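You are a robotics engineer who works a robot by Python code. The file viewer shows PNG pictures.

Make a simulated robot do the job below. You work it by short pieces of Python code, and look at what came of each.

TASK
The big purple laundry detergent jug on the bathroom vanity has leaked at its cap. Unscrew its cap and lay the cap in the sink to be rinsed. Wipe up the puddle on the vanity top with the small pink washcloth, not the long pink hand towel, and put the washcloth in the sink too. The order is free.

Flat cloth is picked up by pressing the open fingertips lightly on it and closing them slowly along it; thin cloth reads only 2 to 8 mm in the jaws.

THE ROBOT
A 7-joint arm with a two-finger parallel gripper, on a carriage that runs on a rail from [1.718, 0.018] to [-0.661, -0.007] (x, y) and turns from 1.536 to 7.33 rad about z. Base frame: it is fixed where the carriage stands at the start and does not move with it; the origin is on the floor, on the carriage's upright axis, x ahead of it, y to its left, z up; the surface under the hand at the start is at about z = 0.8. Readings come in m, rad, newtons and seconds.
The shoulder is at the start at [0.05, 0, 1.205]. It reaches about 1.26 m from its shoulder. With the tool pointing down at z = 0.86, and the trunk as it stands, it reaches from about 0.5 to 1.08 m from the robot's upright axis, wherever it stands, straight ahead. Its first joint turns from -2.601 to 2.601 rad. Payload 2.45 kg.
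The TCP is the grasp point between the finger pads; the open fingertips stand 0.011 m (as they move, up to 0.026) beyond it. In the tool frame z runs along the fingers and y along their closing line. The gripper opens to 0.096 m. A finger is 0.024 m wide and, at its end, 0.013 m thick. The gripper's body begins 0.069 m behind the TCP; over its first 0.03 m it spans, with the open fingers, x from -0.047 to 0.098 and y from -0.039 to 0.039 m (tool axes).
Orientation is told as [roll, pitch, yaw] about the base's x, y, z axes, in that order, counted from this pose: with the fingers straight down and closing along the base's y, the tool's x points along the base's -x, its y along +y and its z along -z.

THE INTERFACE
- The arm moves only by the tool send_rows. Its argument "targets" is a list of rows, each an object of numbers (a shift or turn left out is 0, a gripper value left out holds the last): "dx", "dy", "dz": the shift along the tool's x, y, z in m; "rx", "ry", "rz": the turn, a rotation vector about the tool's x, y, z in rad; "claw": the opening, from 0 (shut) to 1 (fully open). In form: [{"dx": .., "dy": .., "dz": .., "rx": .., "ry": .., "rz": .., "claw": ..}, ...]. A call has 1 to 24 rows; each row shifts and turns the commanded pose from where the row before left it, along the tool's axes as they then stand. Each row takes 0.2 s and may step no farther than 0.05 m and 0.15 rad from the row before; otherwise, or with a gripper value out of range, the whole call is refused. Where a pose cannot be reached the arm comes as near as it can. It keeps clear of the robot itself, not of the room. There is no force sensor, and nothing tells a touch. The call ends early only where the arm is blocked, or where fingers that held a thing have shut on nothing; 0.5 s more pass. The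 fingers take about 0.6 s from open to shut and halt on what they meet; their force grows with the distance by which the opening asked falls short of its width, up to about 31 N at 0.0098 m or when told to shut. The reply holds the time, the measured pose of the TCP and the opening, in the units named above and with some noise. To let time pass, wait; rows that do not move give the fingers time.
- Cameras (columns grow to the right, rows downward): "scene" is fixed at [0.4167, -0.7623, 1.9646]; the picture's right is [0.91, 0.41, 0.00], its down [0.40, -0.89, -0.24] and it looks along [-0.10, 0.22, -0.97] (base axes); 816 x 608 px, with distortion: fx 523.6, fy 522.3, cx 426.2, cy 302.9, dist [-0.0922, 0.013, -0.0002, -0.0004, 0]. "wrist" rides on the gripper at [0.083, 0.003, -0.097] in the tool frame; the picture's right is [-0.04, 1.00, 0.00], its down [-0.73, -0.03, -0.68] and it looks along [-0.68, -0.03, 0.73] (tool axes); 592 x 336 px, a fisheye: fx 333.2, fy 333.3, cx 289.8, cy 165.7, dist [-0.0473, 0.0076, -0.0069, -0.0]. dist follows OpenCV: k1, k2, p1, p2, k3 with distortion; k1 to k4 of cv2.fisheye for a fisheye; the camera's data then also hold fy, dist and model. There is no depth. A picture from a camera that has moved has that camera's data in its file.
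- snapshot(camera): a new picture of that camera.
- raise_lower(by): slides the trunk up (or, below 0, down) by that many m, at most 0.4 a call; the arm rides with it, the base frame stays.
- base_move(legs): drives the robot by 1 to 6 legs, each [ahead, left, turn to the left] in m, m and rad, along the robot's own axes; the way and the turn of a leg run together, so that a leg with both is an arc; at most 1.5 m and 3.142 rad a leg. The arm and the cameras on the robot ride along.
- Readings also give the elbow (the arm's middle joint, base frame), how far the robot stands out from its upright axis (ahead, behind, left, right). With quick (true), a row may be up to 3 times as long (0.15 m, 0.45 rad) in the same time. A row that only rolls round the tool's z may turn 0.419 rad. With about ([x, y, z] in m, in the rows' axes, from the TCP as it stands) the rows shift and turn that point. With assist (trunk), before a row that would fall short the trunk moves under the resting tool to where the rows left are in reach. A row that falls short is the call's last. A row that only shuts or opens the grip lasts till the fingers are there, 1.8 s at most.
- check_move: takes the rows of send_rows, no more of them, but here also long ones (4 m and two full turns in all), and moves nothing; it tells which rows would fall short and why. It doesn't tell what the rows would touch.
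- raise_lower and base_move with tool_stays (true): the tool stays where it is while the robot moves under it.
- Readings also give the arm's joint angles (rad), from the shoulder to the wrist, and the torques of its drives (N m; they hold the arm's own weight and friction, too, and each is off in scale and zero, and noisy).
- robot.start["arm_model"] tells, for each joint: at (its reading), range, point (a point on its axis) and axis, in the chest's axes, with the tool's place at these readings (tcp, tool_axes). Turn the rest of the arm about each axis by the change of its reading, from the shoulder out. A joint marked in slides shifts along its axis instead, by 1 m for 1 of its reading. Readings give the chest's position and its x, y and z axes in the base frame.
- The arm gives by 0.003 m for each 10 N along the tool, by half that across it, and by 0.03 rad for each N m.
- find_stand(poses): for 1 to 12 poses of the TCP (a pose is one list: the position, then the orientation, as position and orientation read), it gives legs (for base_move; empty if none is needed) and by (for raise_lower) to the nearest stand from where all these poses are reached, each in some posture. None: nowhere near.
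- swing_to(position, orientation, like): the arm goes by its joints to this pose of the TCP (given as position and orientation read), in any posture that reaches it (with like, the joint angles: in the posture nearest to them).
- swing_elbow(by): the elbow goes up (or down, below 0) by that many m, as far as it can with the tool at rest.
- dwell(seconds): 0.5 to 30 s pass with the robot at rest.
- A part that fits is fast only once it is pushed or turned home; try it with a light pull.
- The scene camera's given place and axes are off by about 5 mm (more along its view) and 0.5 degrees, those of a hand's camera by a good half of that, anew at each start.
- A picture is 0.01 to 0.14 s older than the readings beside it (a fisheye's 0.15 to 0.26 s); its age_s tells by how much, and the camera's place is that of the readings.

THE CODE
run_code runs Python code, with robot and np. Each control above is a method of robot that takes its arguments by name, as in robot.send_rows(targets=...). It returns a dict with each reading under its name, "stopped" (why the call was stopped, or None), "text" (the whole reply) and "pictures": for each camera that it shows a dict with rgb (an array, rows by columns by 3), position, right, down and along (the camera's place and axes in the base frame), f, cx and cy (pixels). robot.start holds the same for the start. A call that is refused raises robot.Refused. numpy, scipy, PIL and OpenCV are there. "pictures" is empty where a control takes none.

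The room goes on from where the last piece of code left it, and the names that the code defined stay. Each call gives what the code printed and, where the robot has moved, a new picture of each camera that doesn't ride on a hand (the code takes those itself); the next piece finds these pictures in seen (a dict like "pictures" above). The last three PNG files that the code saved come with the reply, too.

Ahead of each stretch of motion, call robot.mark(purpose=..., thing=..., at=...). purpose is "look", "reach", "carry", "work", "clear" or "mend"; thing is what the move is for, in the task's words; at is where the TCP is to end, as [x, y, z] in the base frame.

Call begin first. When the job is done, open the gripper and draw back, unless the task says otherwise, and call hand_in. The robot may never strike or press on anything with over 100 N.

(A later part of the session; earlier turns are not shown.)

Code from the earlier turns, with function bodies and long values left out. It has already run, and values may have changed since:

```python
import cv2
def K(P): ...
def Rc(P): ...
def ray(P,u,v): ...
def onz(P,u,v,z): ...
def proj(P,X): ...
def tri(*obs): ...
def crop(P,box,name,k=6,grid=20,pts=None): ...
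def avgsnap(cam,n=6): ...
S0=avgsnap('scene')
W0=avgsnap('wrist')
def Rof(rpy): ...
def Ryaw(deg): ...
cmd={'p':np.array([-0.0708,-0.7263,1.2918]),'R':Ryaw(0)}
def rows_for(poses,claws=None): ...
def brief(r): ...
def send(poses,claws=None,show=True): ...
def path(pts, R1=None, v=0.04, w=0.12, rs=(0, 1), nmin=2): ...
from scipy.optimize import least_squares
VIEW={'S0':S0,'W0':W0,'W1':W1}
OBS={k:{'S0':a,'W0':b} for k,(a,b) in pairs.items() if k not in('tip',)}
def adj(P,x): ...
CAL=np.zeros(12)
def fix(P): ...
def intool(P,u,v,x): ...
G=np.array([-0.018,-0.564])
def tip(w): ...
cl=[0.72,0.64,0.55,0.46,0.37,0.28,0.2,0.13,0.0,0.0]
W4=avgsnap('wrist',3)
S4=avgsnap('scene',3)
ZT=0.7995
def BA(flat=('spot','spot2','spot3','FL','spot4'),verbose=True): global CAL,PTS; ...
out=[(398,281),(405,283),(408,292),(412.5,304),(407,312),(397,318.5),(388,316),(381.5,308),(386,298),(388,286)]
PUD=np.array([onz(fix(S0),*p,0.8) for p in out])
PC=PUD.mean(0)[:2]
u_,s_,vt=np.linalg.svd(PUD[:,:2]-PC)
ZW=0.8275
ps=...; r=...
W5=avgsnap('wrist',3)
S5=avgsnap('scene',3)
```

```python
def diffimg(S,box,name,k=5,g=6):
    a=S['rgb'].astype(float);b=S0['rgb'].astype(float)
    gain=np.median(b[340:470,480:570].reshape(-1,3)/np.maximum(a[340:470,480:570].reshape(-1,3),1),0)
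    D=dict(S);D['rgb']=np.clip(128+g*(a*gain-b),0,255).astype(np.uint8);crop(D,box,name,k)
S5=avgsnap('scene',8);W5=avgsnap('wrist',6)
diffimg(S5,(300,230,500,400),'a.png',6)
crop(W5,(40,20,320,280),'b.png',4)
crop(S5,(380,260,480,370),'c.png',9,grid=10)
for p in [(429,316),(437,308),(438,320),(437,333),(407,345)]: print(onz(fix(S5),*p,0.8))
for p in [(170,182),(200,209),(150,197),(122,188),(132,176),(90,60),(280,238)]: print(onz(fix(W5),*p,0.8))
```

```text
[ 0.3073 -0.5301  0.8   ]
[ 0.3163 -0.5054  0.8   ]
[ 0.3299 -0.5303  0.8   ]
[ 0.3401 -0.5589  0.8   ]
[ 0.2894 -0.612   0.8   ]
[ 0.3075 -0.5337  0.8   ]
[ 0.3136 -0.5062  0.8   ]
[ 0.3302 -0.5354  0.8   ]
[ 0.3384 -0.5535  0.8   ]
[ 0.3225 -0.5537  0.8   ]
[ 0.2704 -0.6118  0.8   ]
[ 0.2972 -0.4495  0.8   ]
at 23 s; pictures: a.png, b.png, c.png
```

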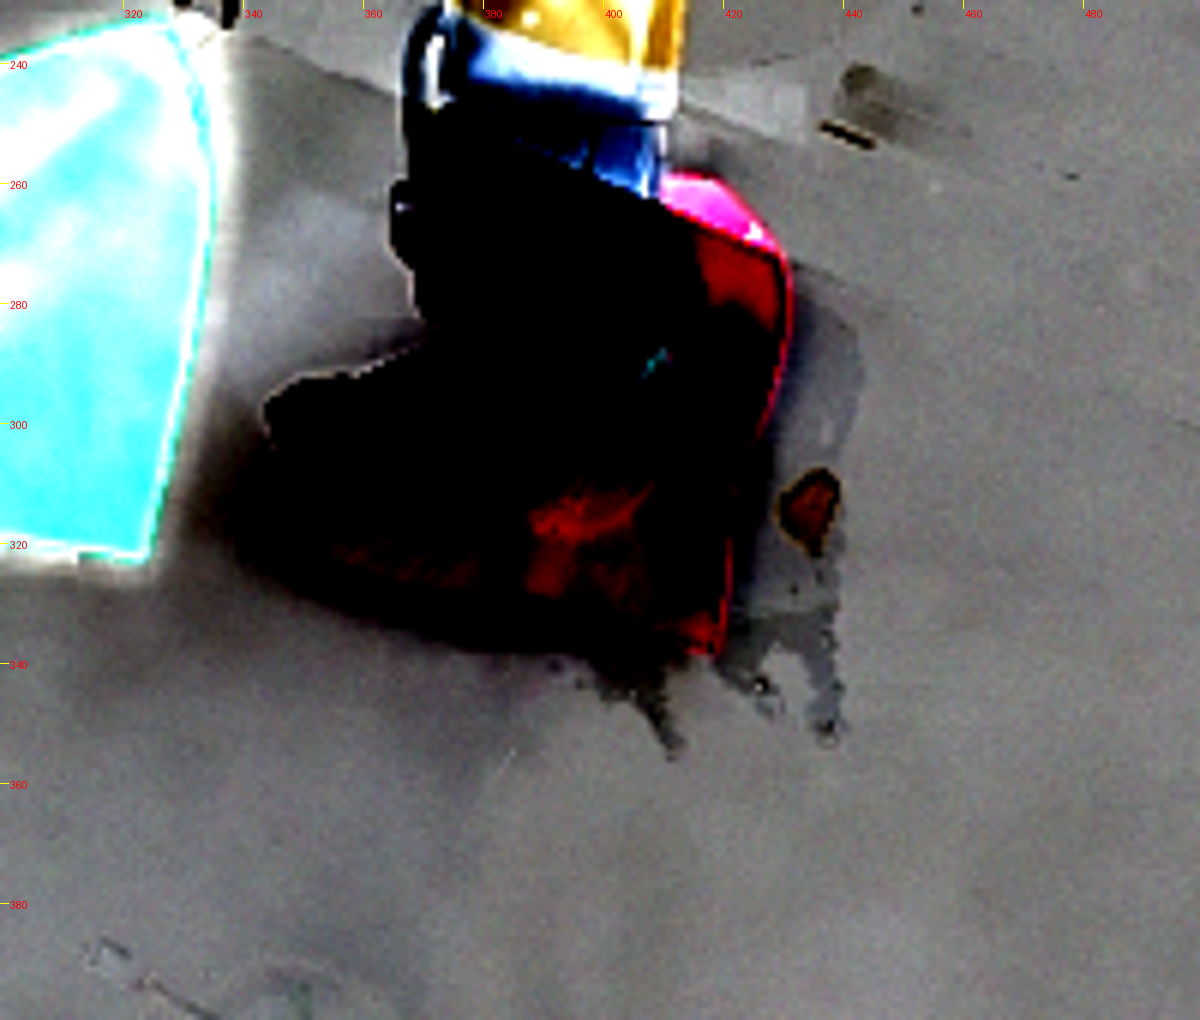

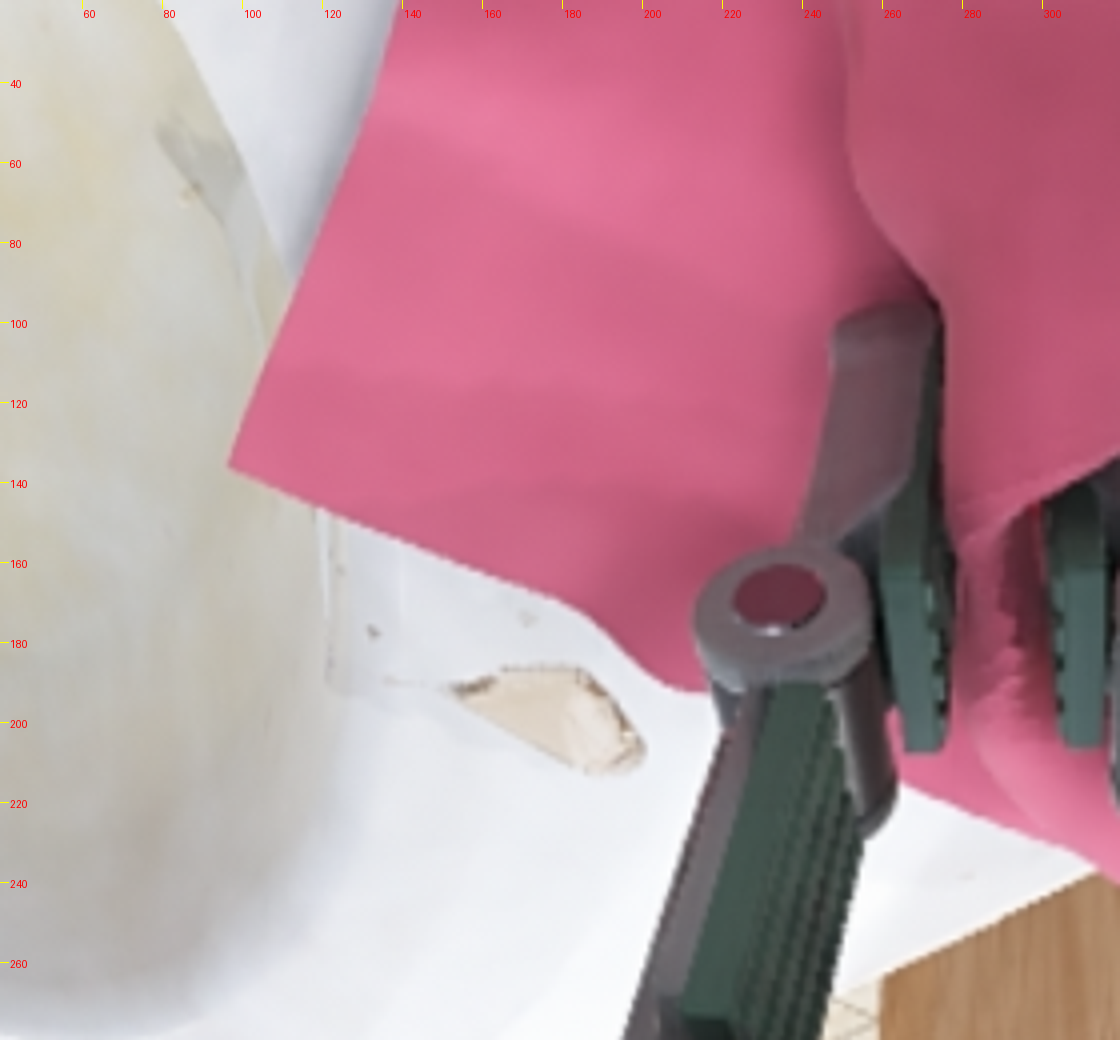

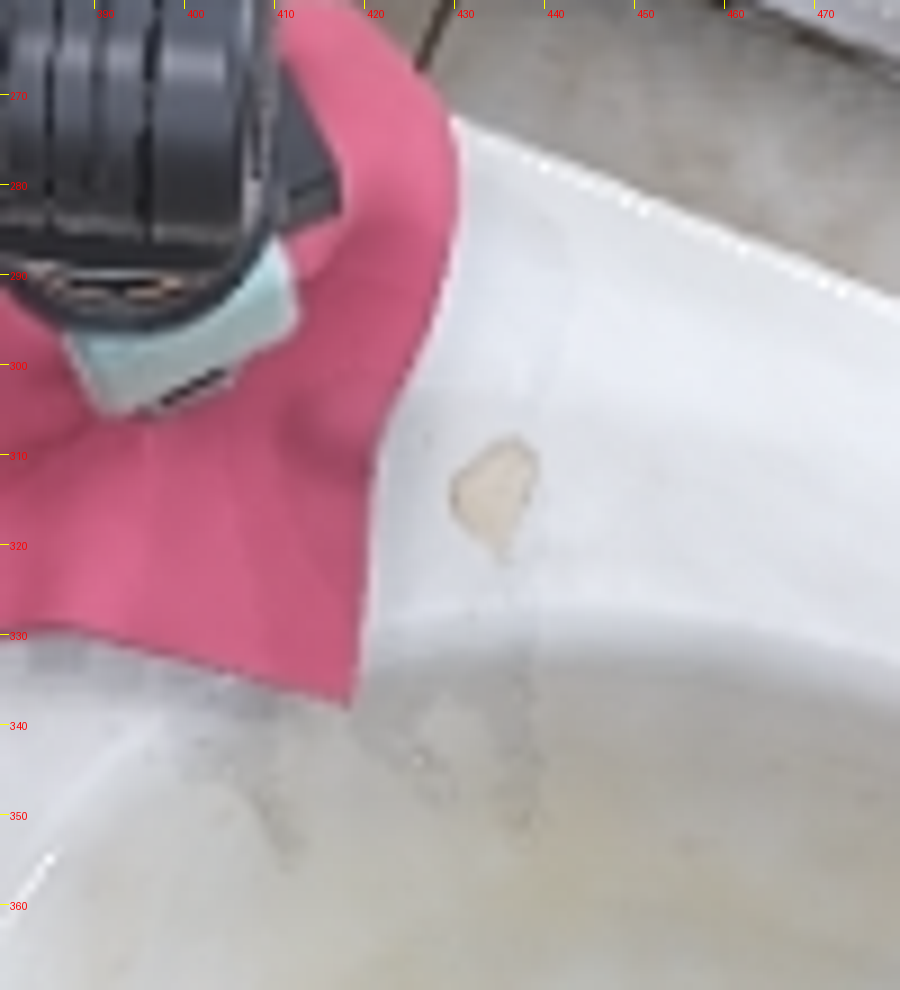

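```python
robot.mark(purpose='work',thing='puddle on the vanity top',at=[0.322,-0.512,0.83])
r=send(path([(0.224,-0.525,0.93),(0.27,-0.52,0.95),(0.322,-0.512,0.93)],v=0.03))
W6=avgsnap('wrist',5);S6=avgsnap('scene',8)
crop(W6,(0,0,592,336),'a.png',2); crop(S6,(320,230,500,380),'b.png',6); diffimg(S6,(320,230,500,380),'c.png',6,4)
```

```text
t 25.0 pos [0.3214, -0.5108, 0.9301] ori [-0.001, -0.001, 0.875] w 0.0084 stopped None
  err [-0.0006  0.0012  0.0001] q [1.082, 1.47, 0.054, 0.068, 0.002, -1.471, -1.958] tau [0.77, 21.32, -2.9, -3.12, -0.04, 0.1, 0.18]
at 26 s; pictures: scene, a.png, b.png, c.png
```

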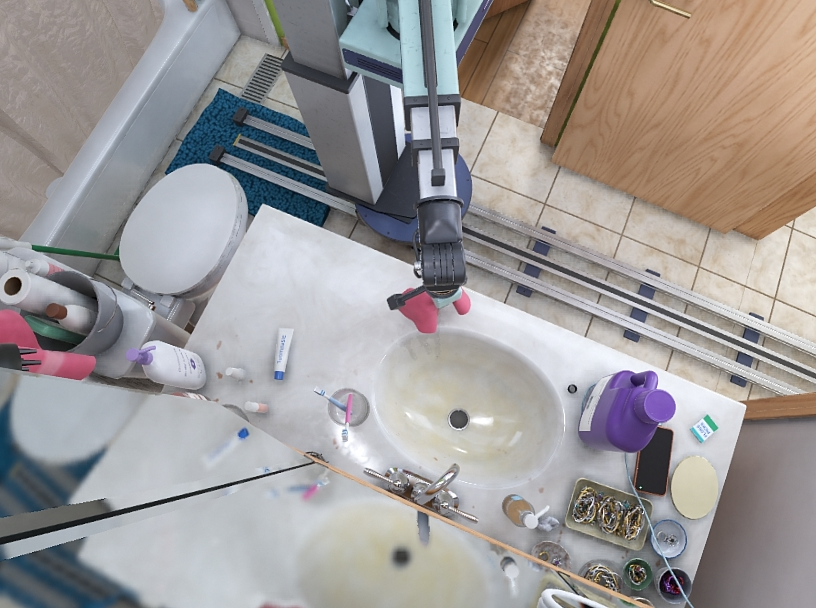

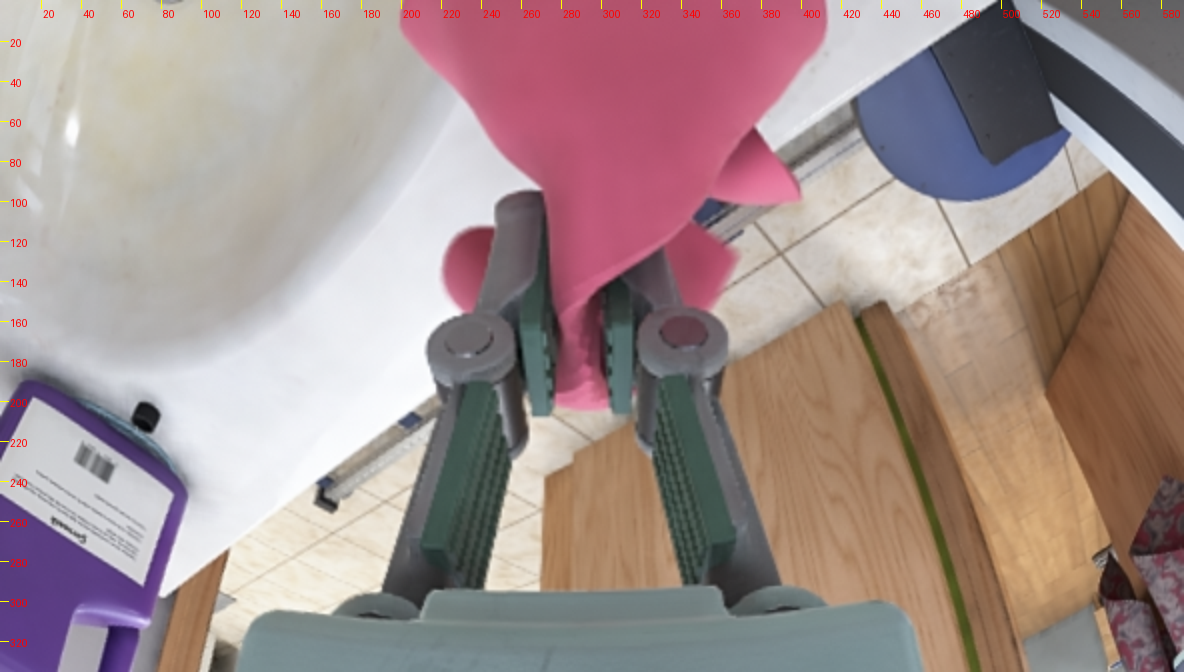

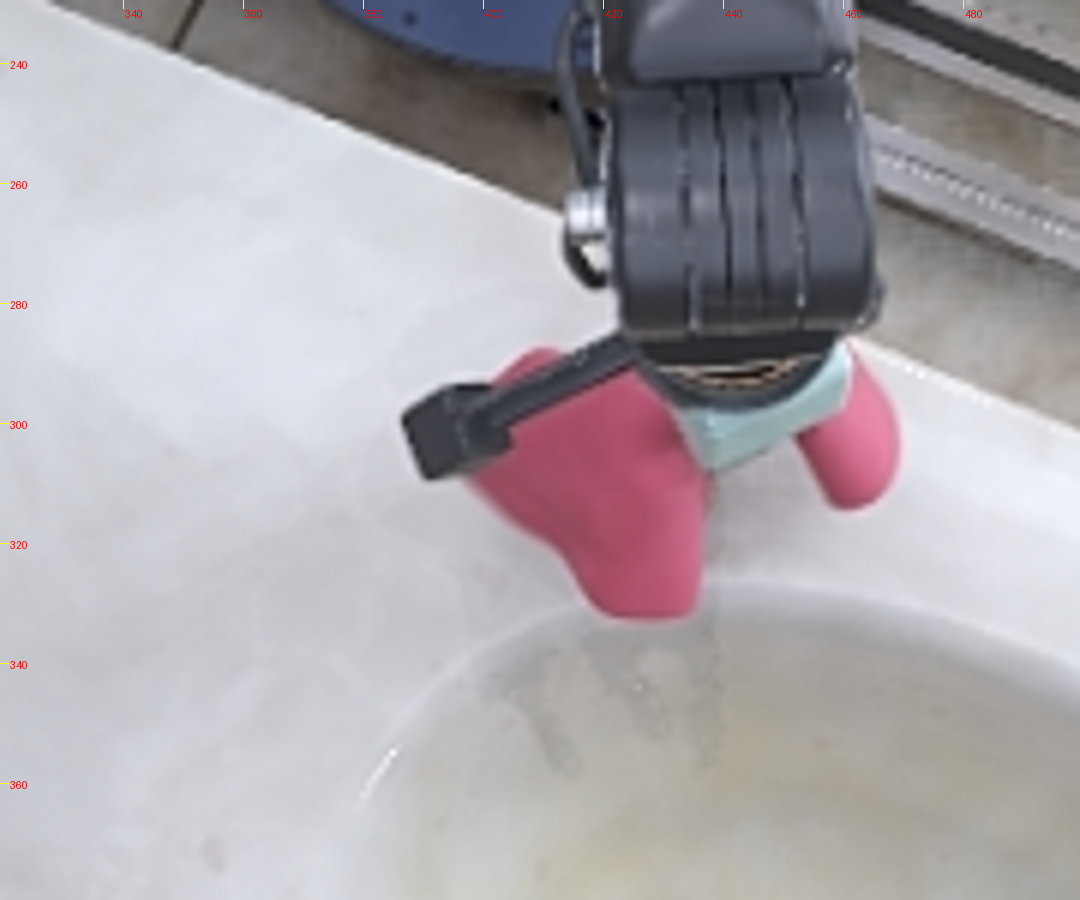

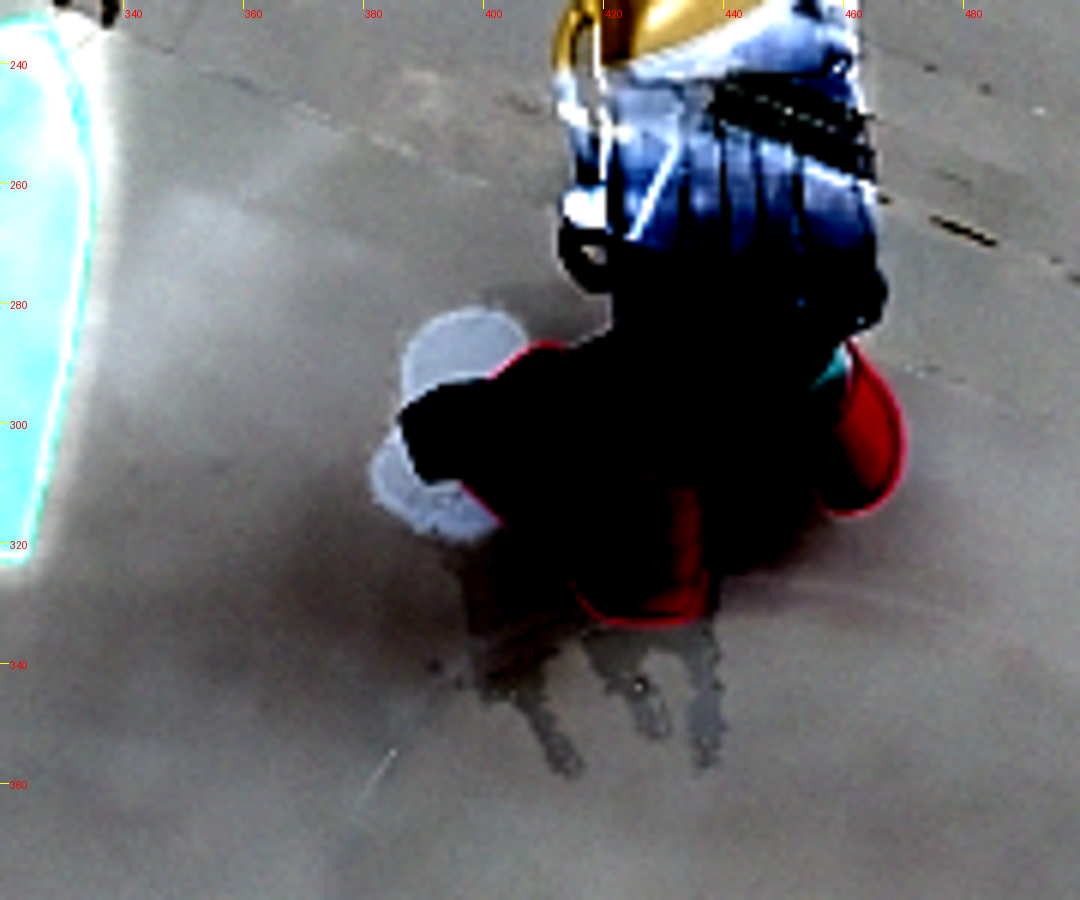

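```python
r=send(path([(0.322,-0.515,0.838)],v=0.018))
W7=avgsnap('wrist',2);S7=avgsnap('scene',3)
crop(W7,(0,0,592,336),'a.png',2); crop(S7,(320,230,500,380),'b.png',6)
```

```text
t 30.4 pos [0.3214, -0.5135, 0.839] ori [-0.002, -0.005, 0.874] w 0.0084 stopped None
  err [-0.0006  0.0015  0.001 ] q [1.086, 1.318, 0.063, 0.077, 0.003, -1.318, -1.962] tau [1.33, 18.03, -6.12, -6.89, -0.15, 0.13, 0.22]
at 31 s; pictures: scene, a.png, b.png
```

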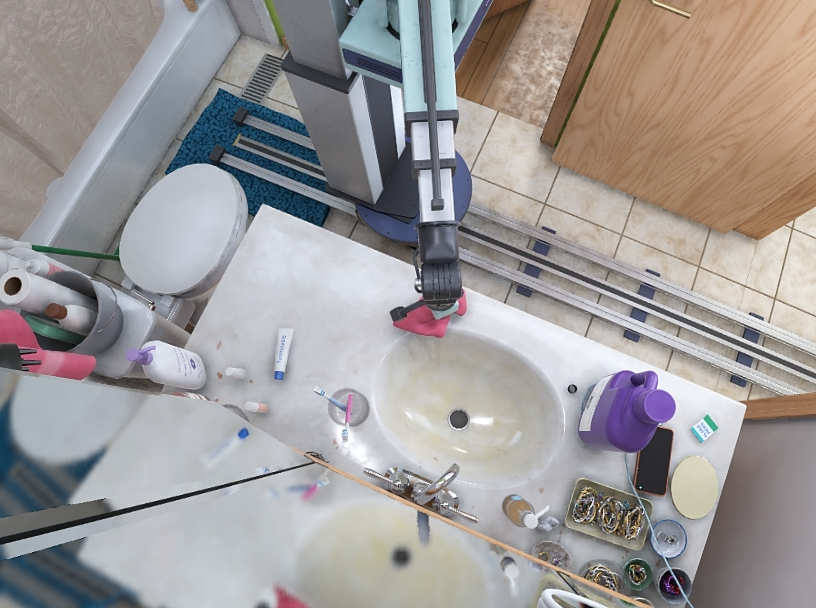

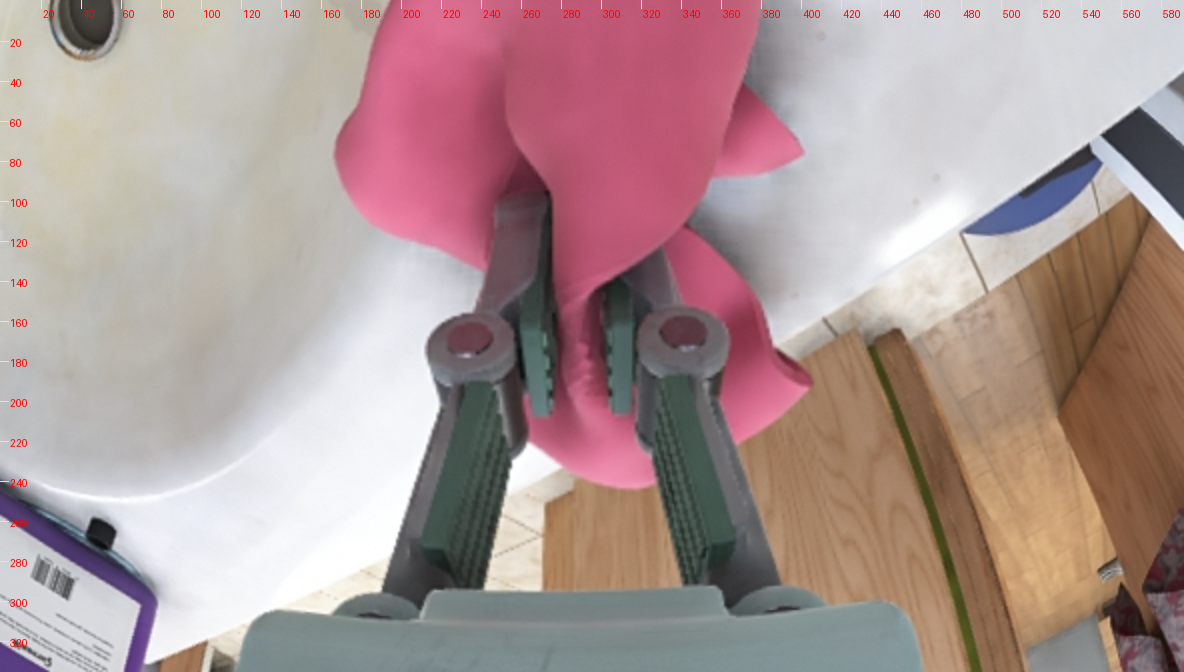

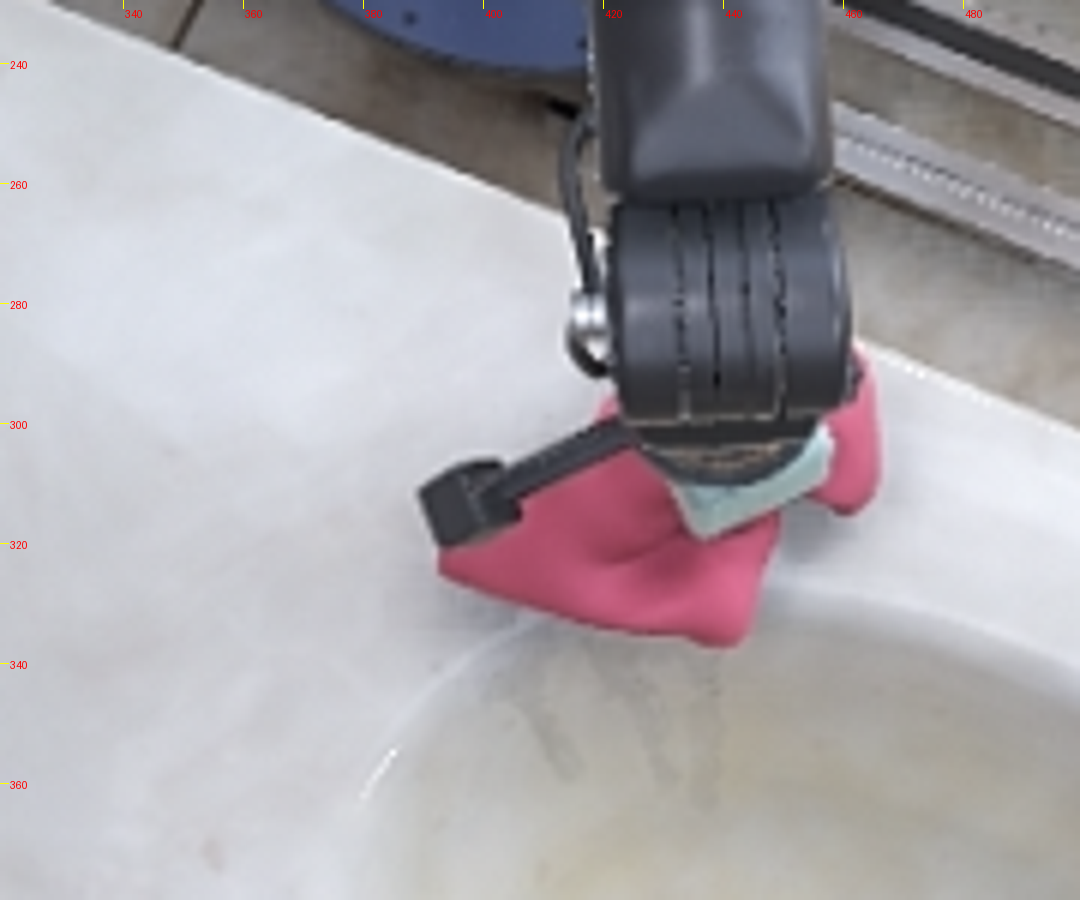

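```python
for p in [(409,18),(467,88)]: print(onz(fix(W7),*p,0.8))
print(onz(fix(S7),392,340,0.8))
from scipy.interpolate import CubicSpline
def spl(pts,z,n):
    pts=np.array(pts);d=np.r_[0,np.cumsum(np.linalg.norm(np.diff(pts,axis=0),axis=1))];cs=CubicSpline(d,pts,bc_type='natural')
    return [(np.r_[cs(l),z],cmd['R']) for l in np.linspace(0,d[-1],n+1)[1:]]
r=send([(np.array([0.322,-0.515,0.836]),cmd['R']),(np.array([0.320,-0.514,0.834]),cmd['R']),(np.array([0.317,-0.512,0.833]),cmd['R']),(np.array([0.313,-0.509,0.833]),cmd['R'])])
z=max(r['position'][2]-0.0025,ZW); print(z)
r=send(spl([cmd['p'][:2],(0.285,-0.487),(0.25,-0.478),(0.228,-0.51),(0.232,-0.55),(0.238,-0.592)],z,24))
W8=avgsnap('wrist',5);S8=avgsnap('scene',6)
crop(W8,(0,0,592,336),'a.png',3); crop(S8,(320,230,500,390),'b.png',6); diffimg(S8,(320,230,500,390),'c.png',6,4)
```

```text
[ 0.2504 -0.5104  0.8   ]
[ 0.2431 -0.4576  0.8   ]
[ 0.2535 -0.6155  0.8   ]
t 35.8 pos [0.3144, -0.5099, 0.8347] ori [-0.009, -0.004, 0.874] w 0.0084 stopped None
  err [ 0.0014 -0.0009  0.0017] q [1.096, 1.311, 0.059, 0.073, 0.009, -1.304, -1.97] tau [1.68, 12.2, -7.73, -8.43, -0.73, -0.71, 0.25]
0.8322
t 41.0 pos [0.2372, -0.5879, 0.8366] ori [-0.001, -0.007, 0.873] w 0.0084 stopped None
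  err [-0.0008  0.0041  0.0044] q [1.265, 1.328, 0.082, 0.096, 0.005, -1.333, -2.142] tau [1.37, 16.15, -1.09, 0.48, -0.32, 0.91, 0.19]
at 42 s; pictures: scene, a.png, b.png, c.png
```

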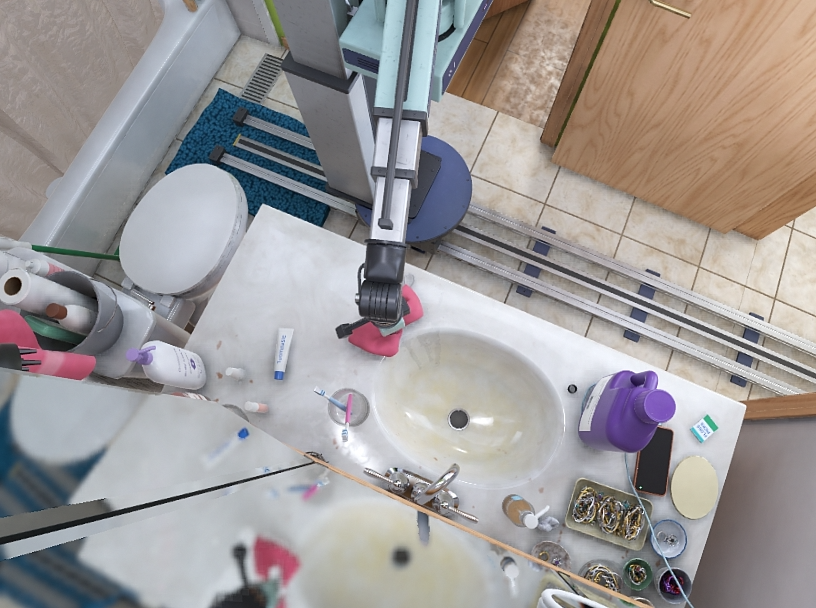

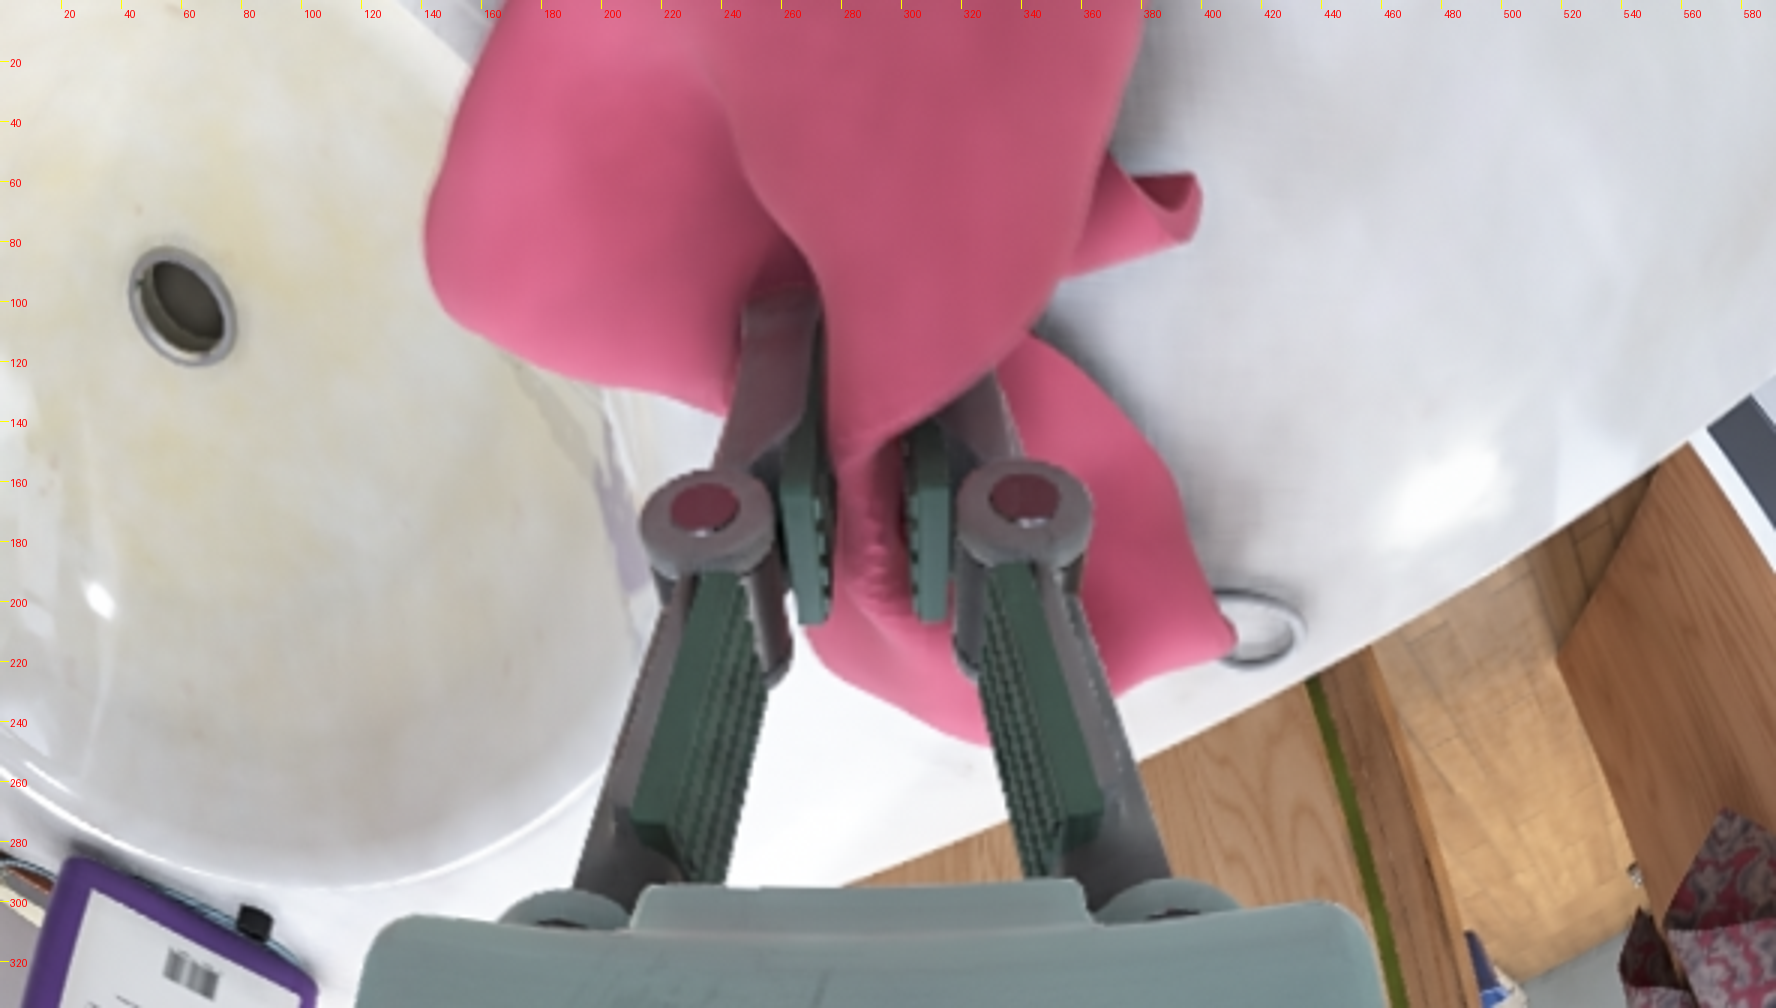

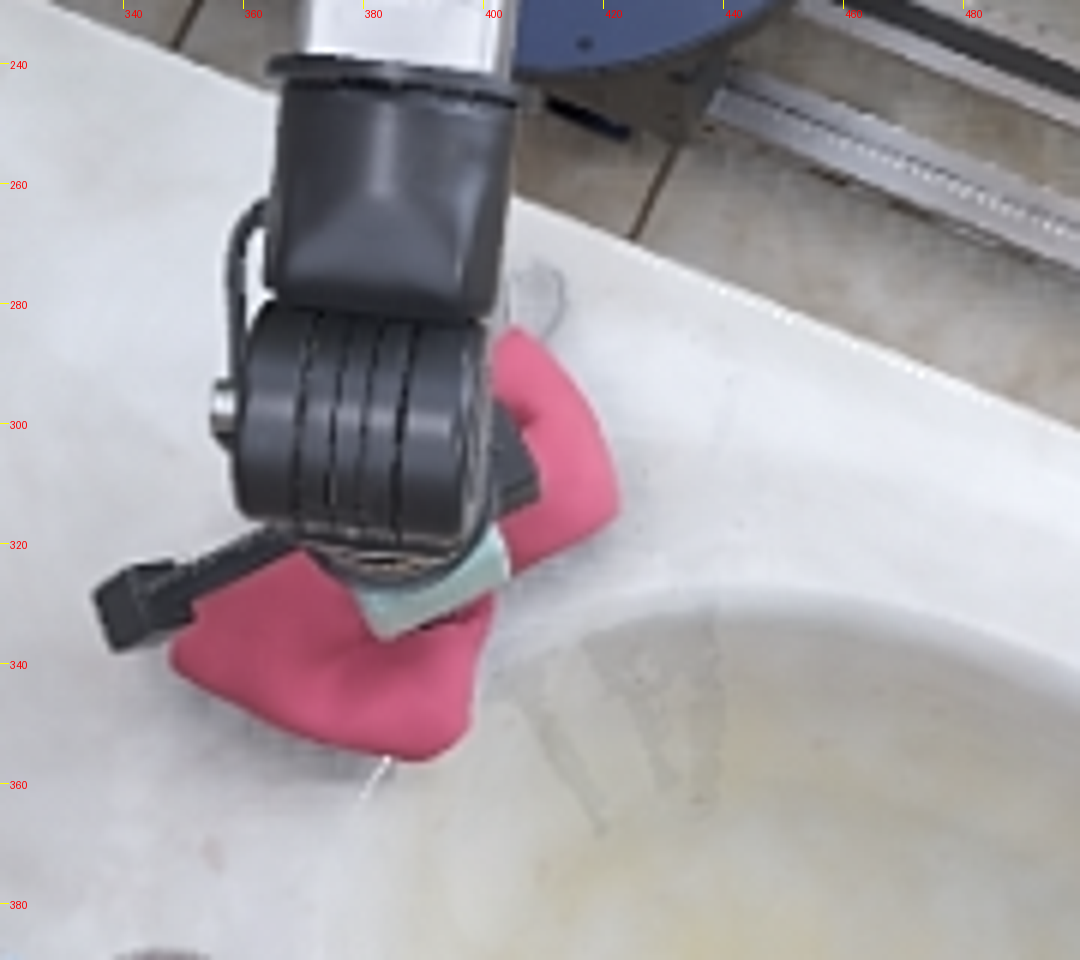

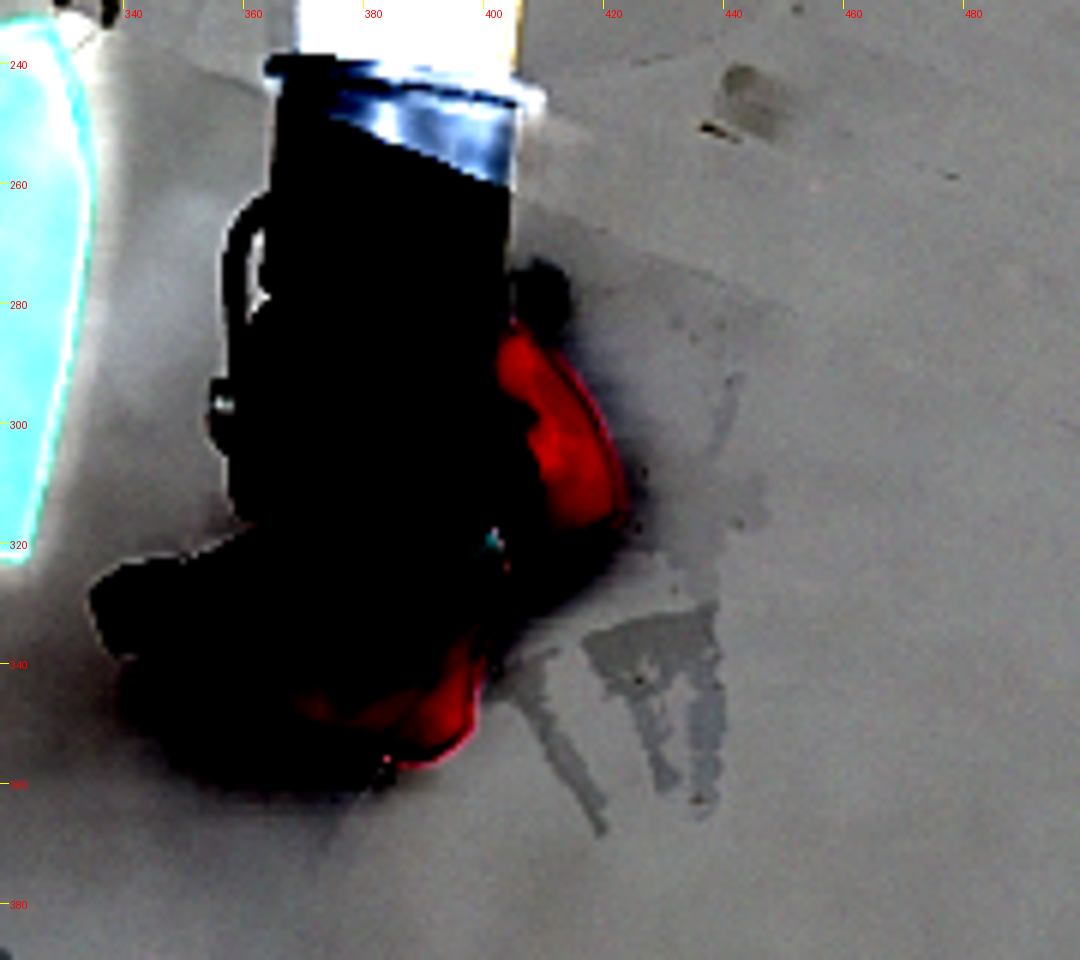

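```python
crop(W6,(0,170,130,270),'a.png',9)
crop(S0,(300,380,500,540),'b.png',6)
crop(W0,(200,90,320,270),'c.png',6)
rim=[(374,385),(382,358),(400,338),(440,327),(490,338),(535,366),(560,400),(564,430),(548,468),(510,486),(470,485),(400,449),(380,420)]
RIM=np.array([onz(fix(S0),*p,0.8) for p in rim]); print(cv2.fitEllipse((RIM[:,:2]*1000).astype(np.float32)))
print('spout',tri((fix(S0),455,467),(fix(W0),262,228)),tri((fix(S0),447,480),(fix(W0),247,244)))
print('brush',tri((fix(S0),345,437),(fix(W0),237,175)))
for p in [(595,383),(587,390),(582,401),(581,412)]: print(onz(fix(S0),*p,0.8))
for p in [(42,201),(60,209),(80,224),(88,235)]: print(onz(fix(W6),*p,0.8))
```

```text
((469.13262939453125, -680.1237182617188), (325.0544738769531, 443.8497314453125), 88.26746368408203)
spout (array([ 0.487 , -0.8104,  0.9201]), [0.0026, 0.0026]) (array([ 0.4789, -0.8387,  0.9719]), [0.0057, 0.0057])
brush (array([ 0.2731, -0.8393,  0.9541]), [0.0026, 0.0026])
[ 0.7103 -0.519   0.8   ]
[ 0.6991 -0.541   0.8   ]
[ 0.6973 -0.5684  0.8   ]
[ 0.7039 -0.592   0.8   ]
[ 0.7132 -0.5986  0.8   ]
[ 0.7012 -0.5682  0.8   ]
[ 0.7062 -0.5307  0.8   ]
[ 0.7233 -0.5105  0.8   ]
at 42 s; pictures: a.png, b.png, c.png
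```

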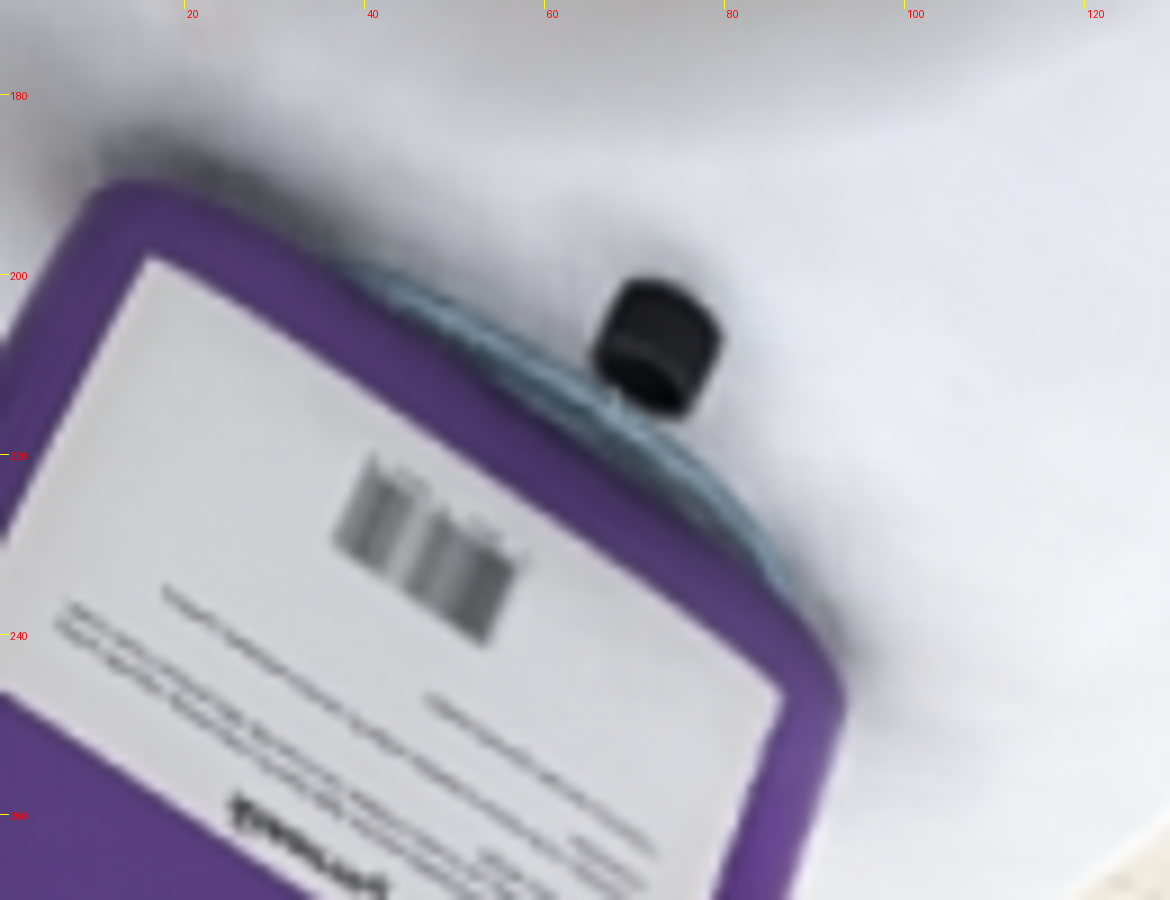

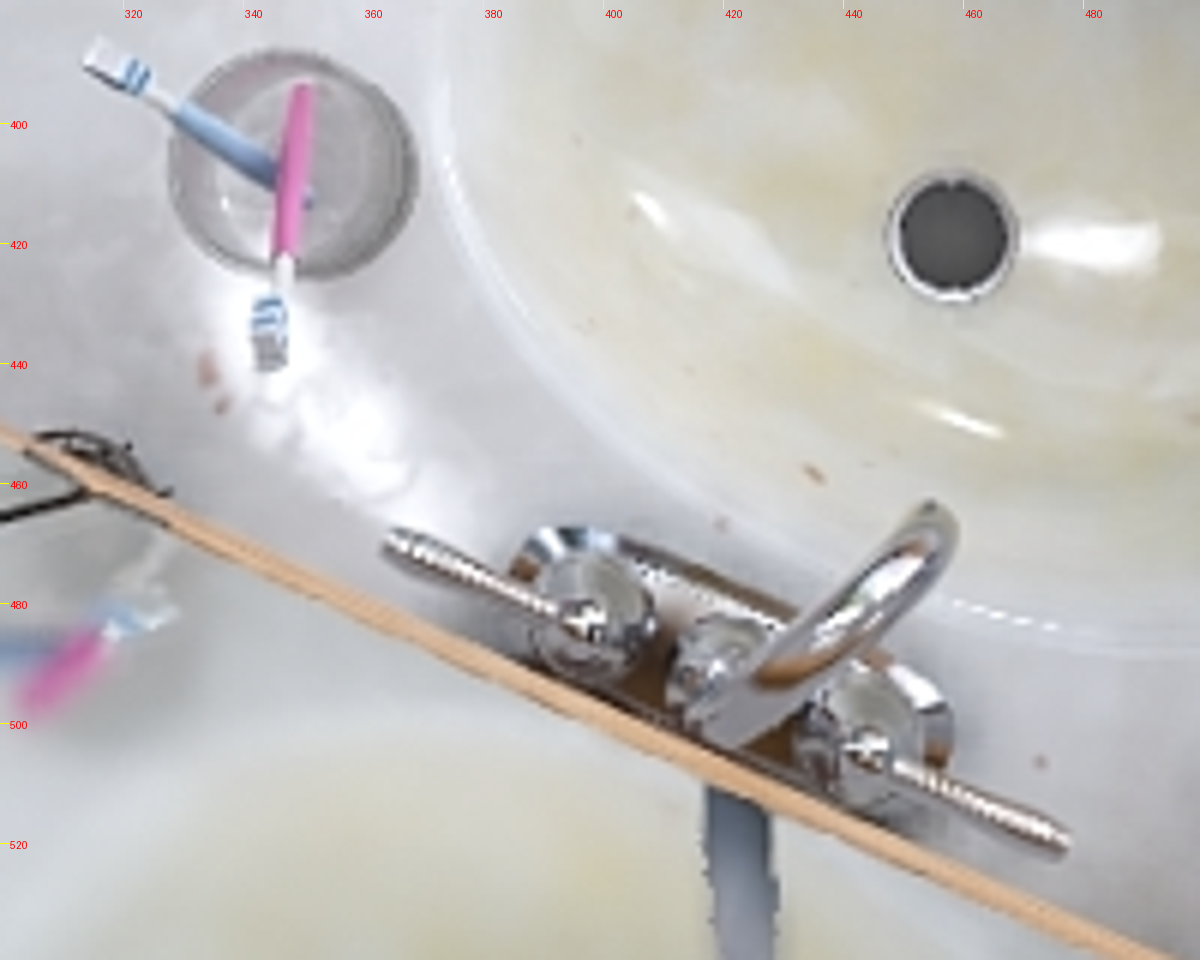

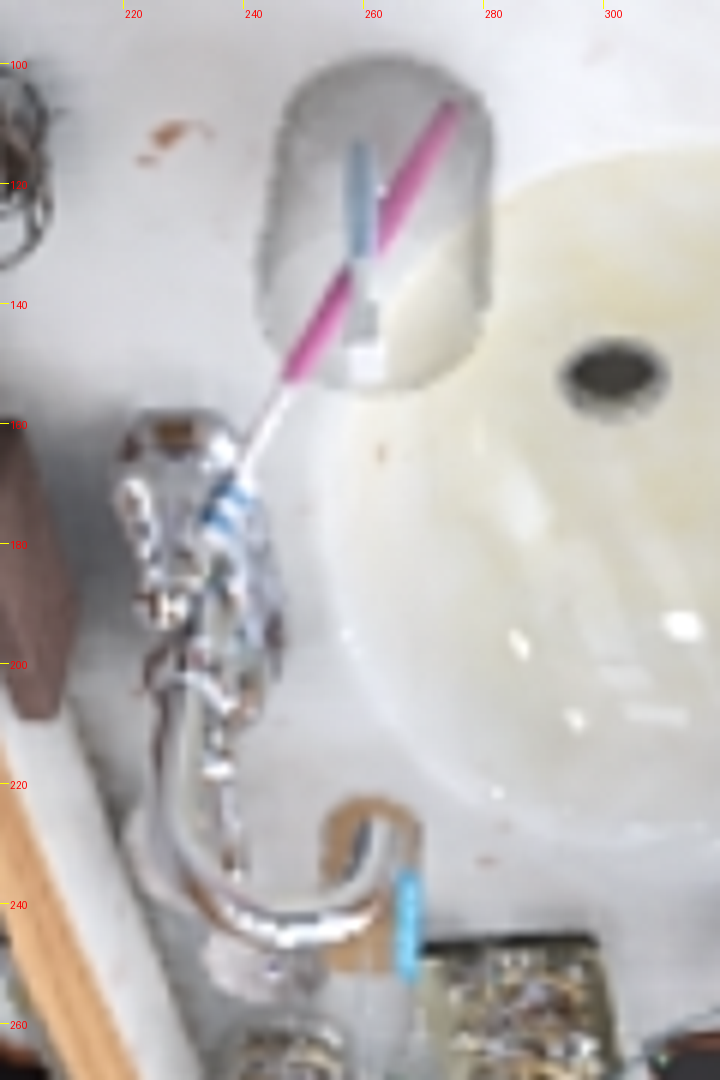

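```python
robot.mark(purpose='carry',thing='small pink washcloth',at=[0.415,-0.698,0.74])
r=send(path([(0.33,-0.555,0.847),(0.365,-0.63,0.78),(0.415,-0.698,0.74)],Ryaw(35),v=0.017,rs=(0.3,1)))
W9=avgsnap('wrist',3);S9=avgsnap('scene',8)
crop(W9,(0,0,592,336),'a.png',2); crop(S9,(320,240,540,460),'b.png',5); diffimg(S9,(320,230,500,390),'c.png',6,5)
```

```text
t 45.9 pos [0.414, -0.6966, 0.7384] ori [0.004, 0.003, 0.614] w 0.0081 stopped None
  err [-0.001   0.0014 -0.0016] q [1.087, 1.265, 0.176, 0.188, -0.003, -1.267, -1.702] tau [0.9, 28.85, -8.24, -9.5, 0.03, 0.04, 0.33]
at 46 s; pictures: scene, a.png, b.png, c.png
```

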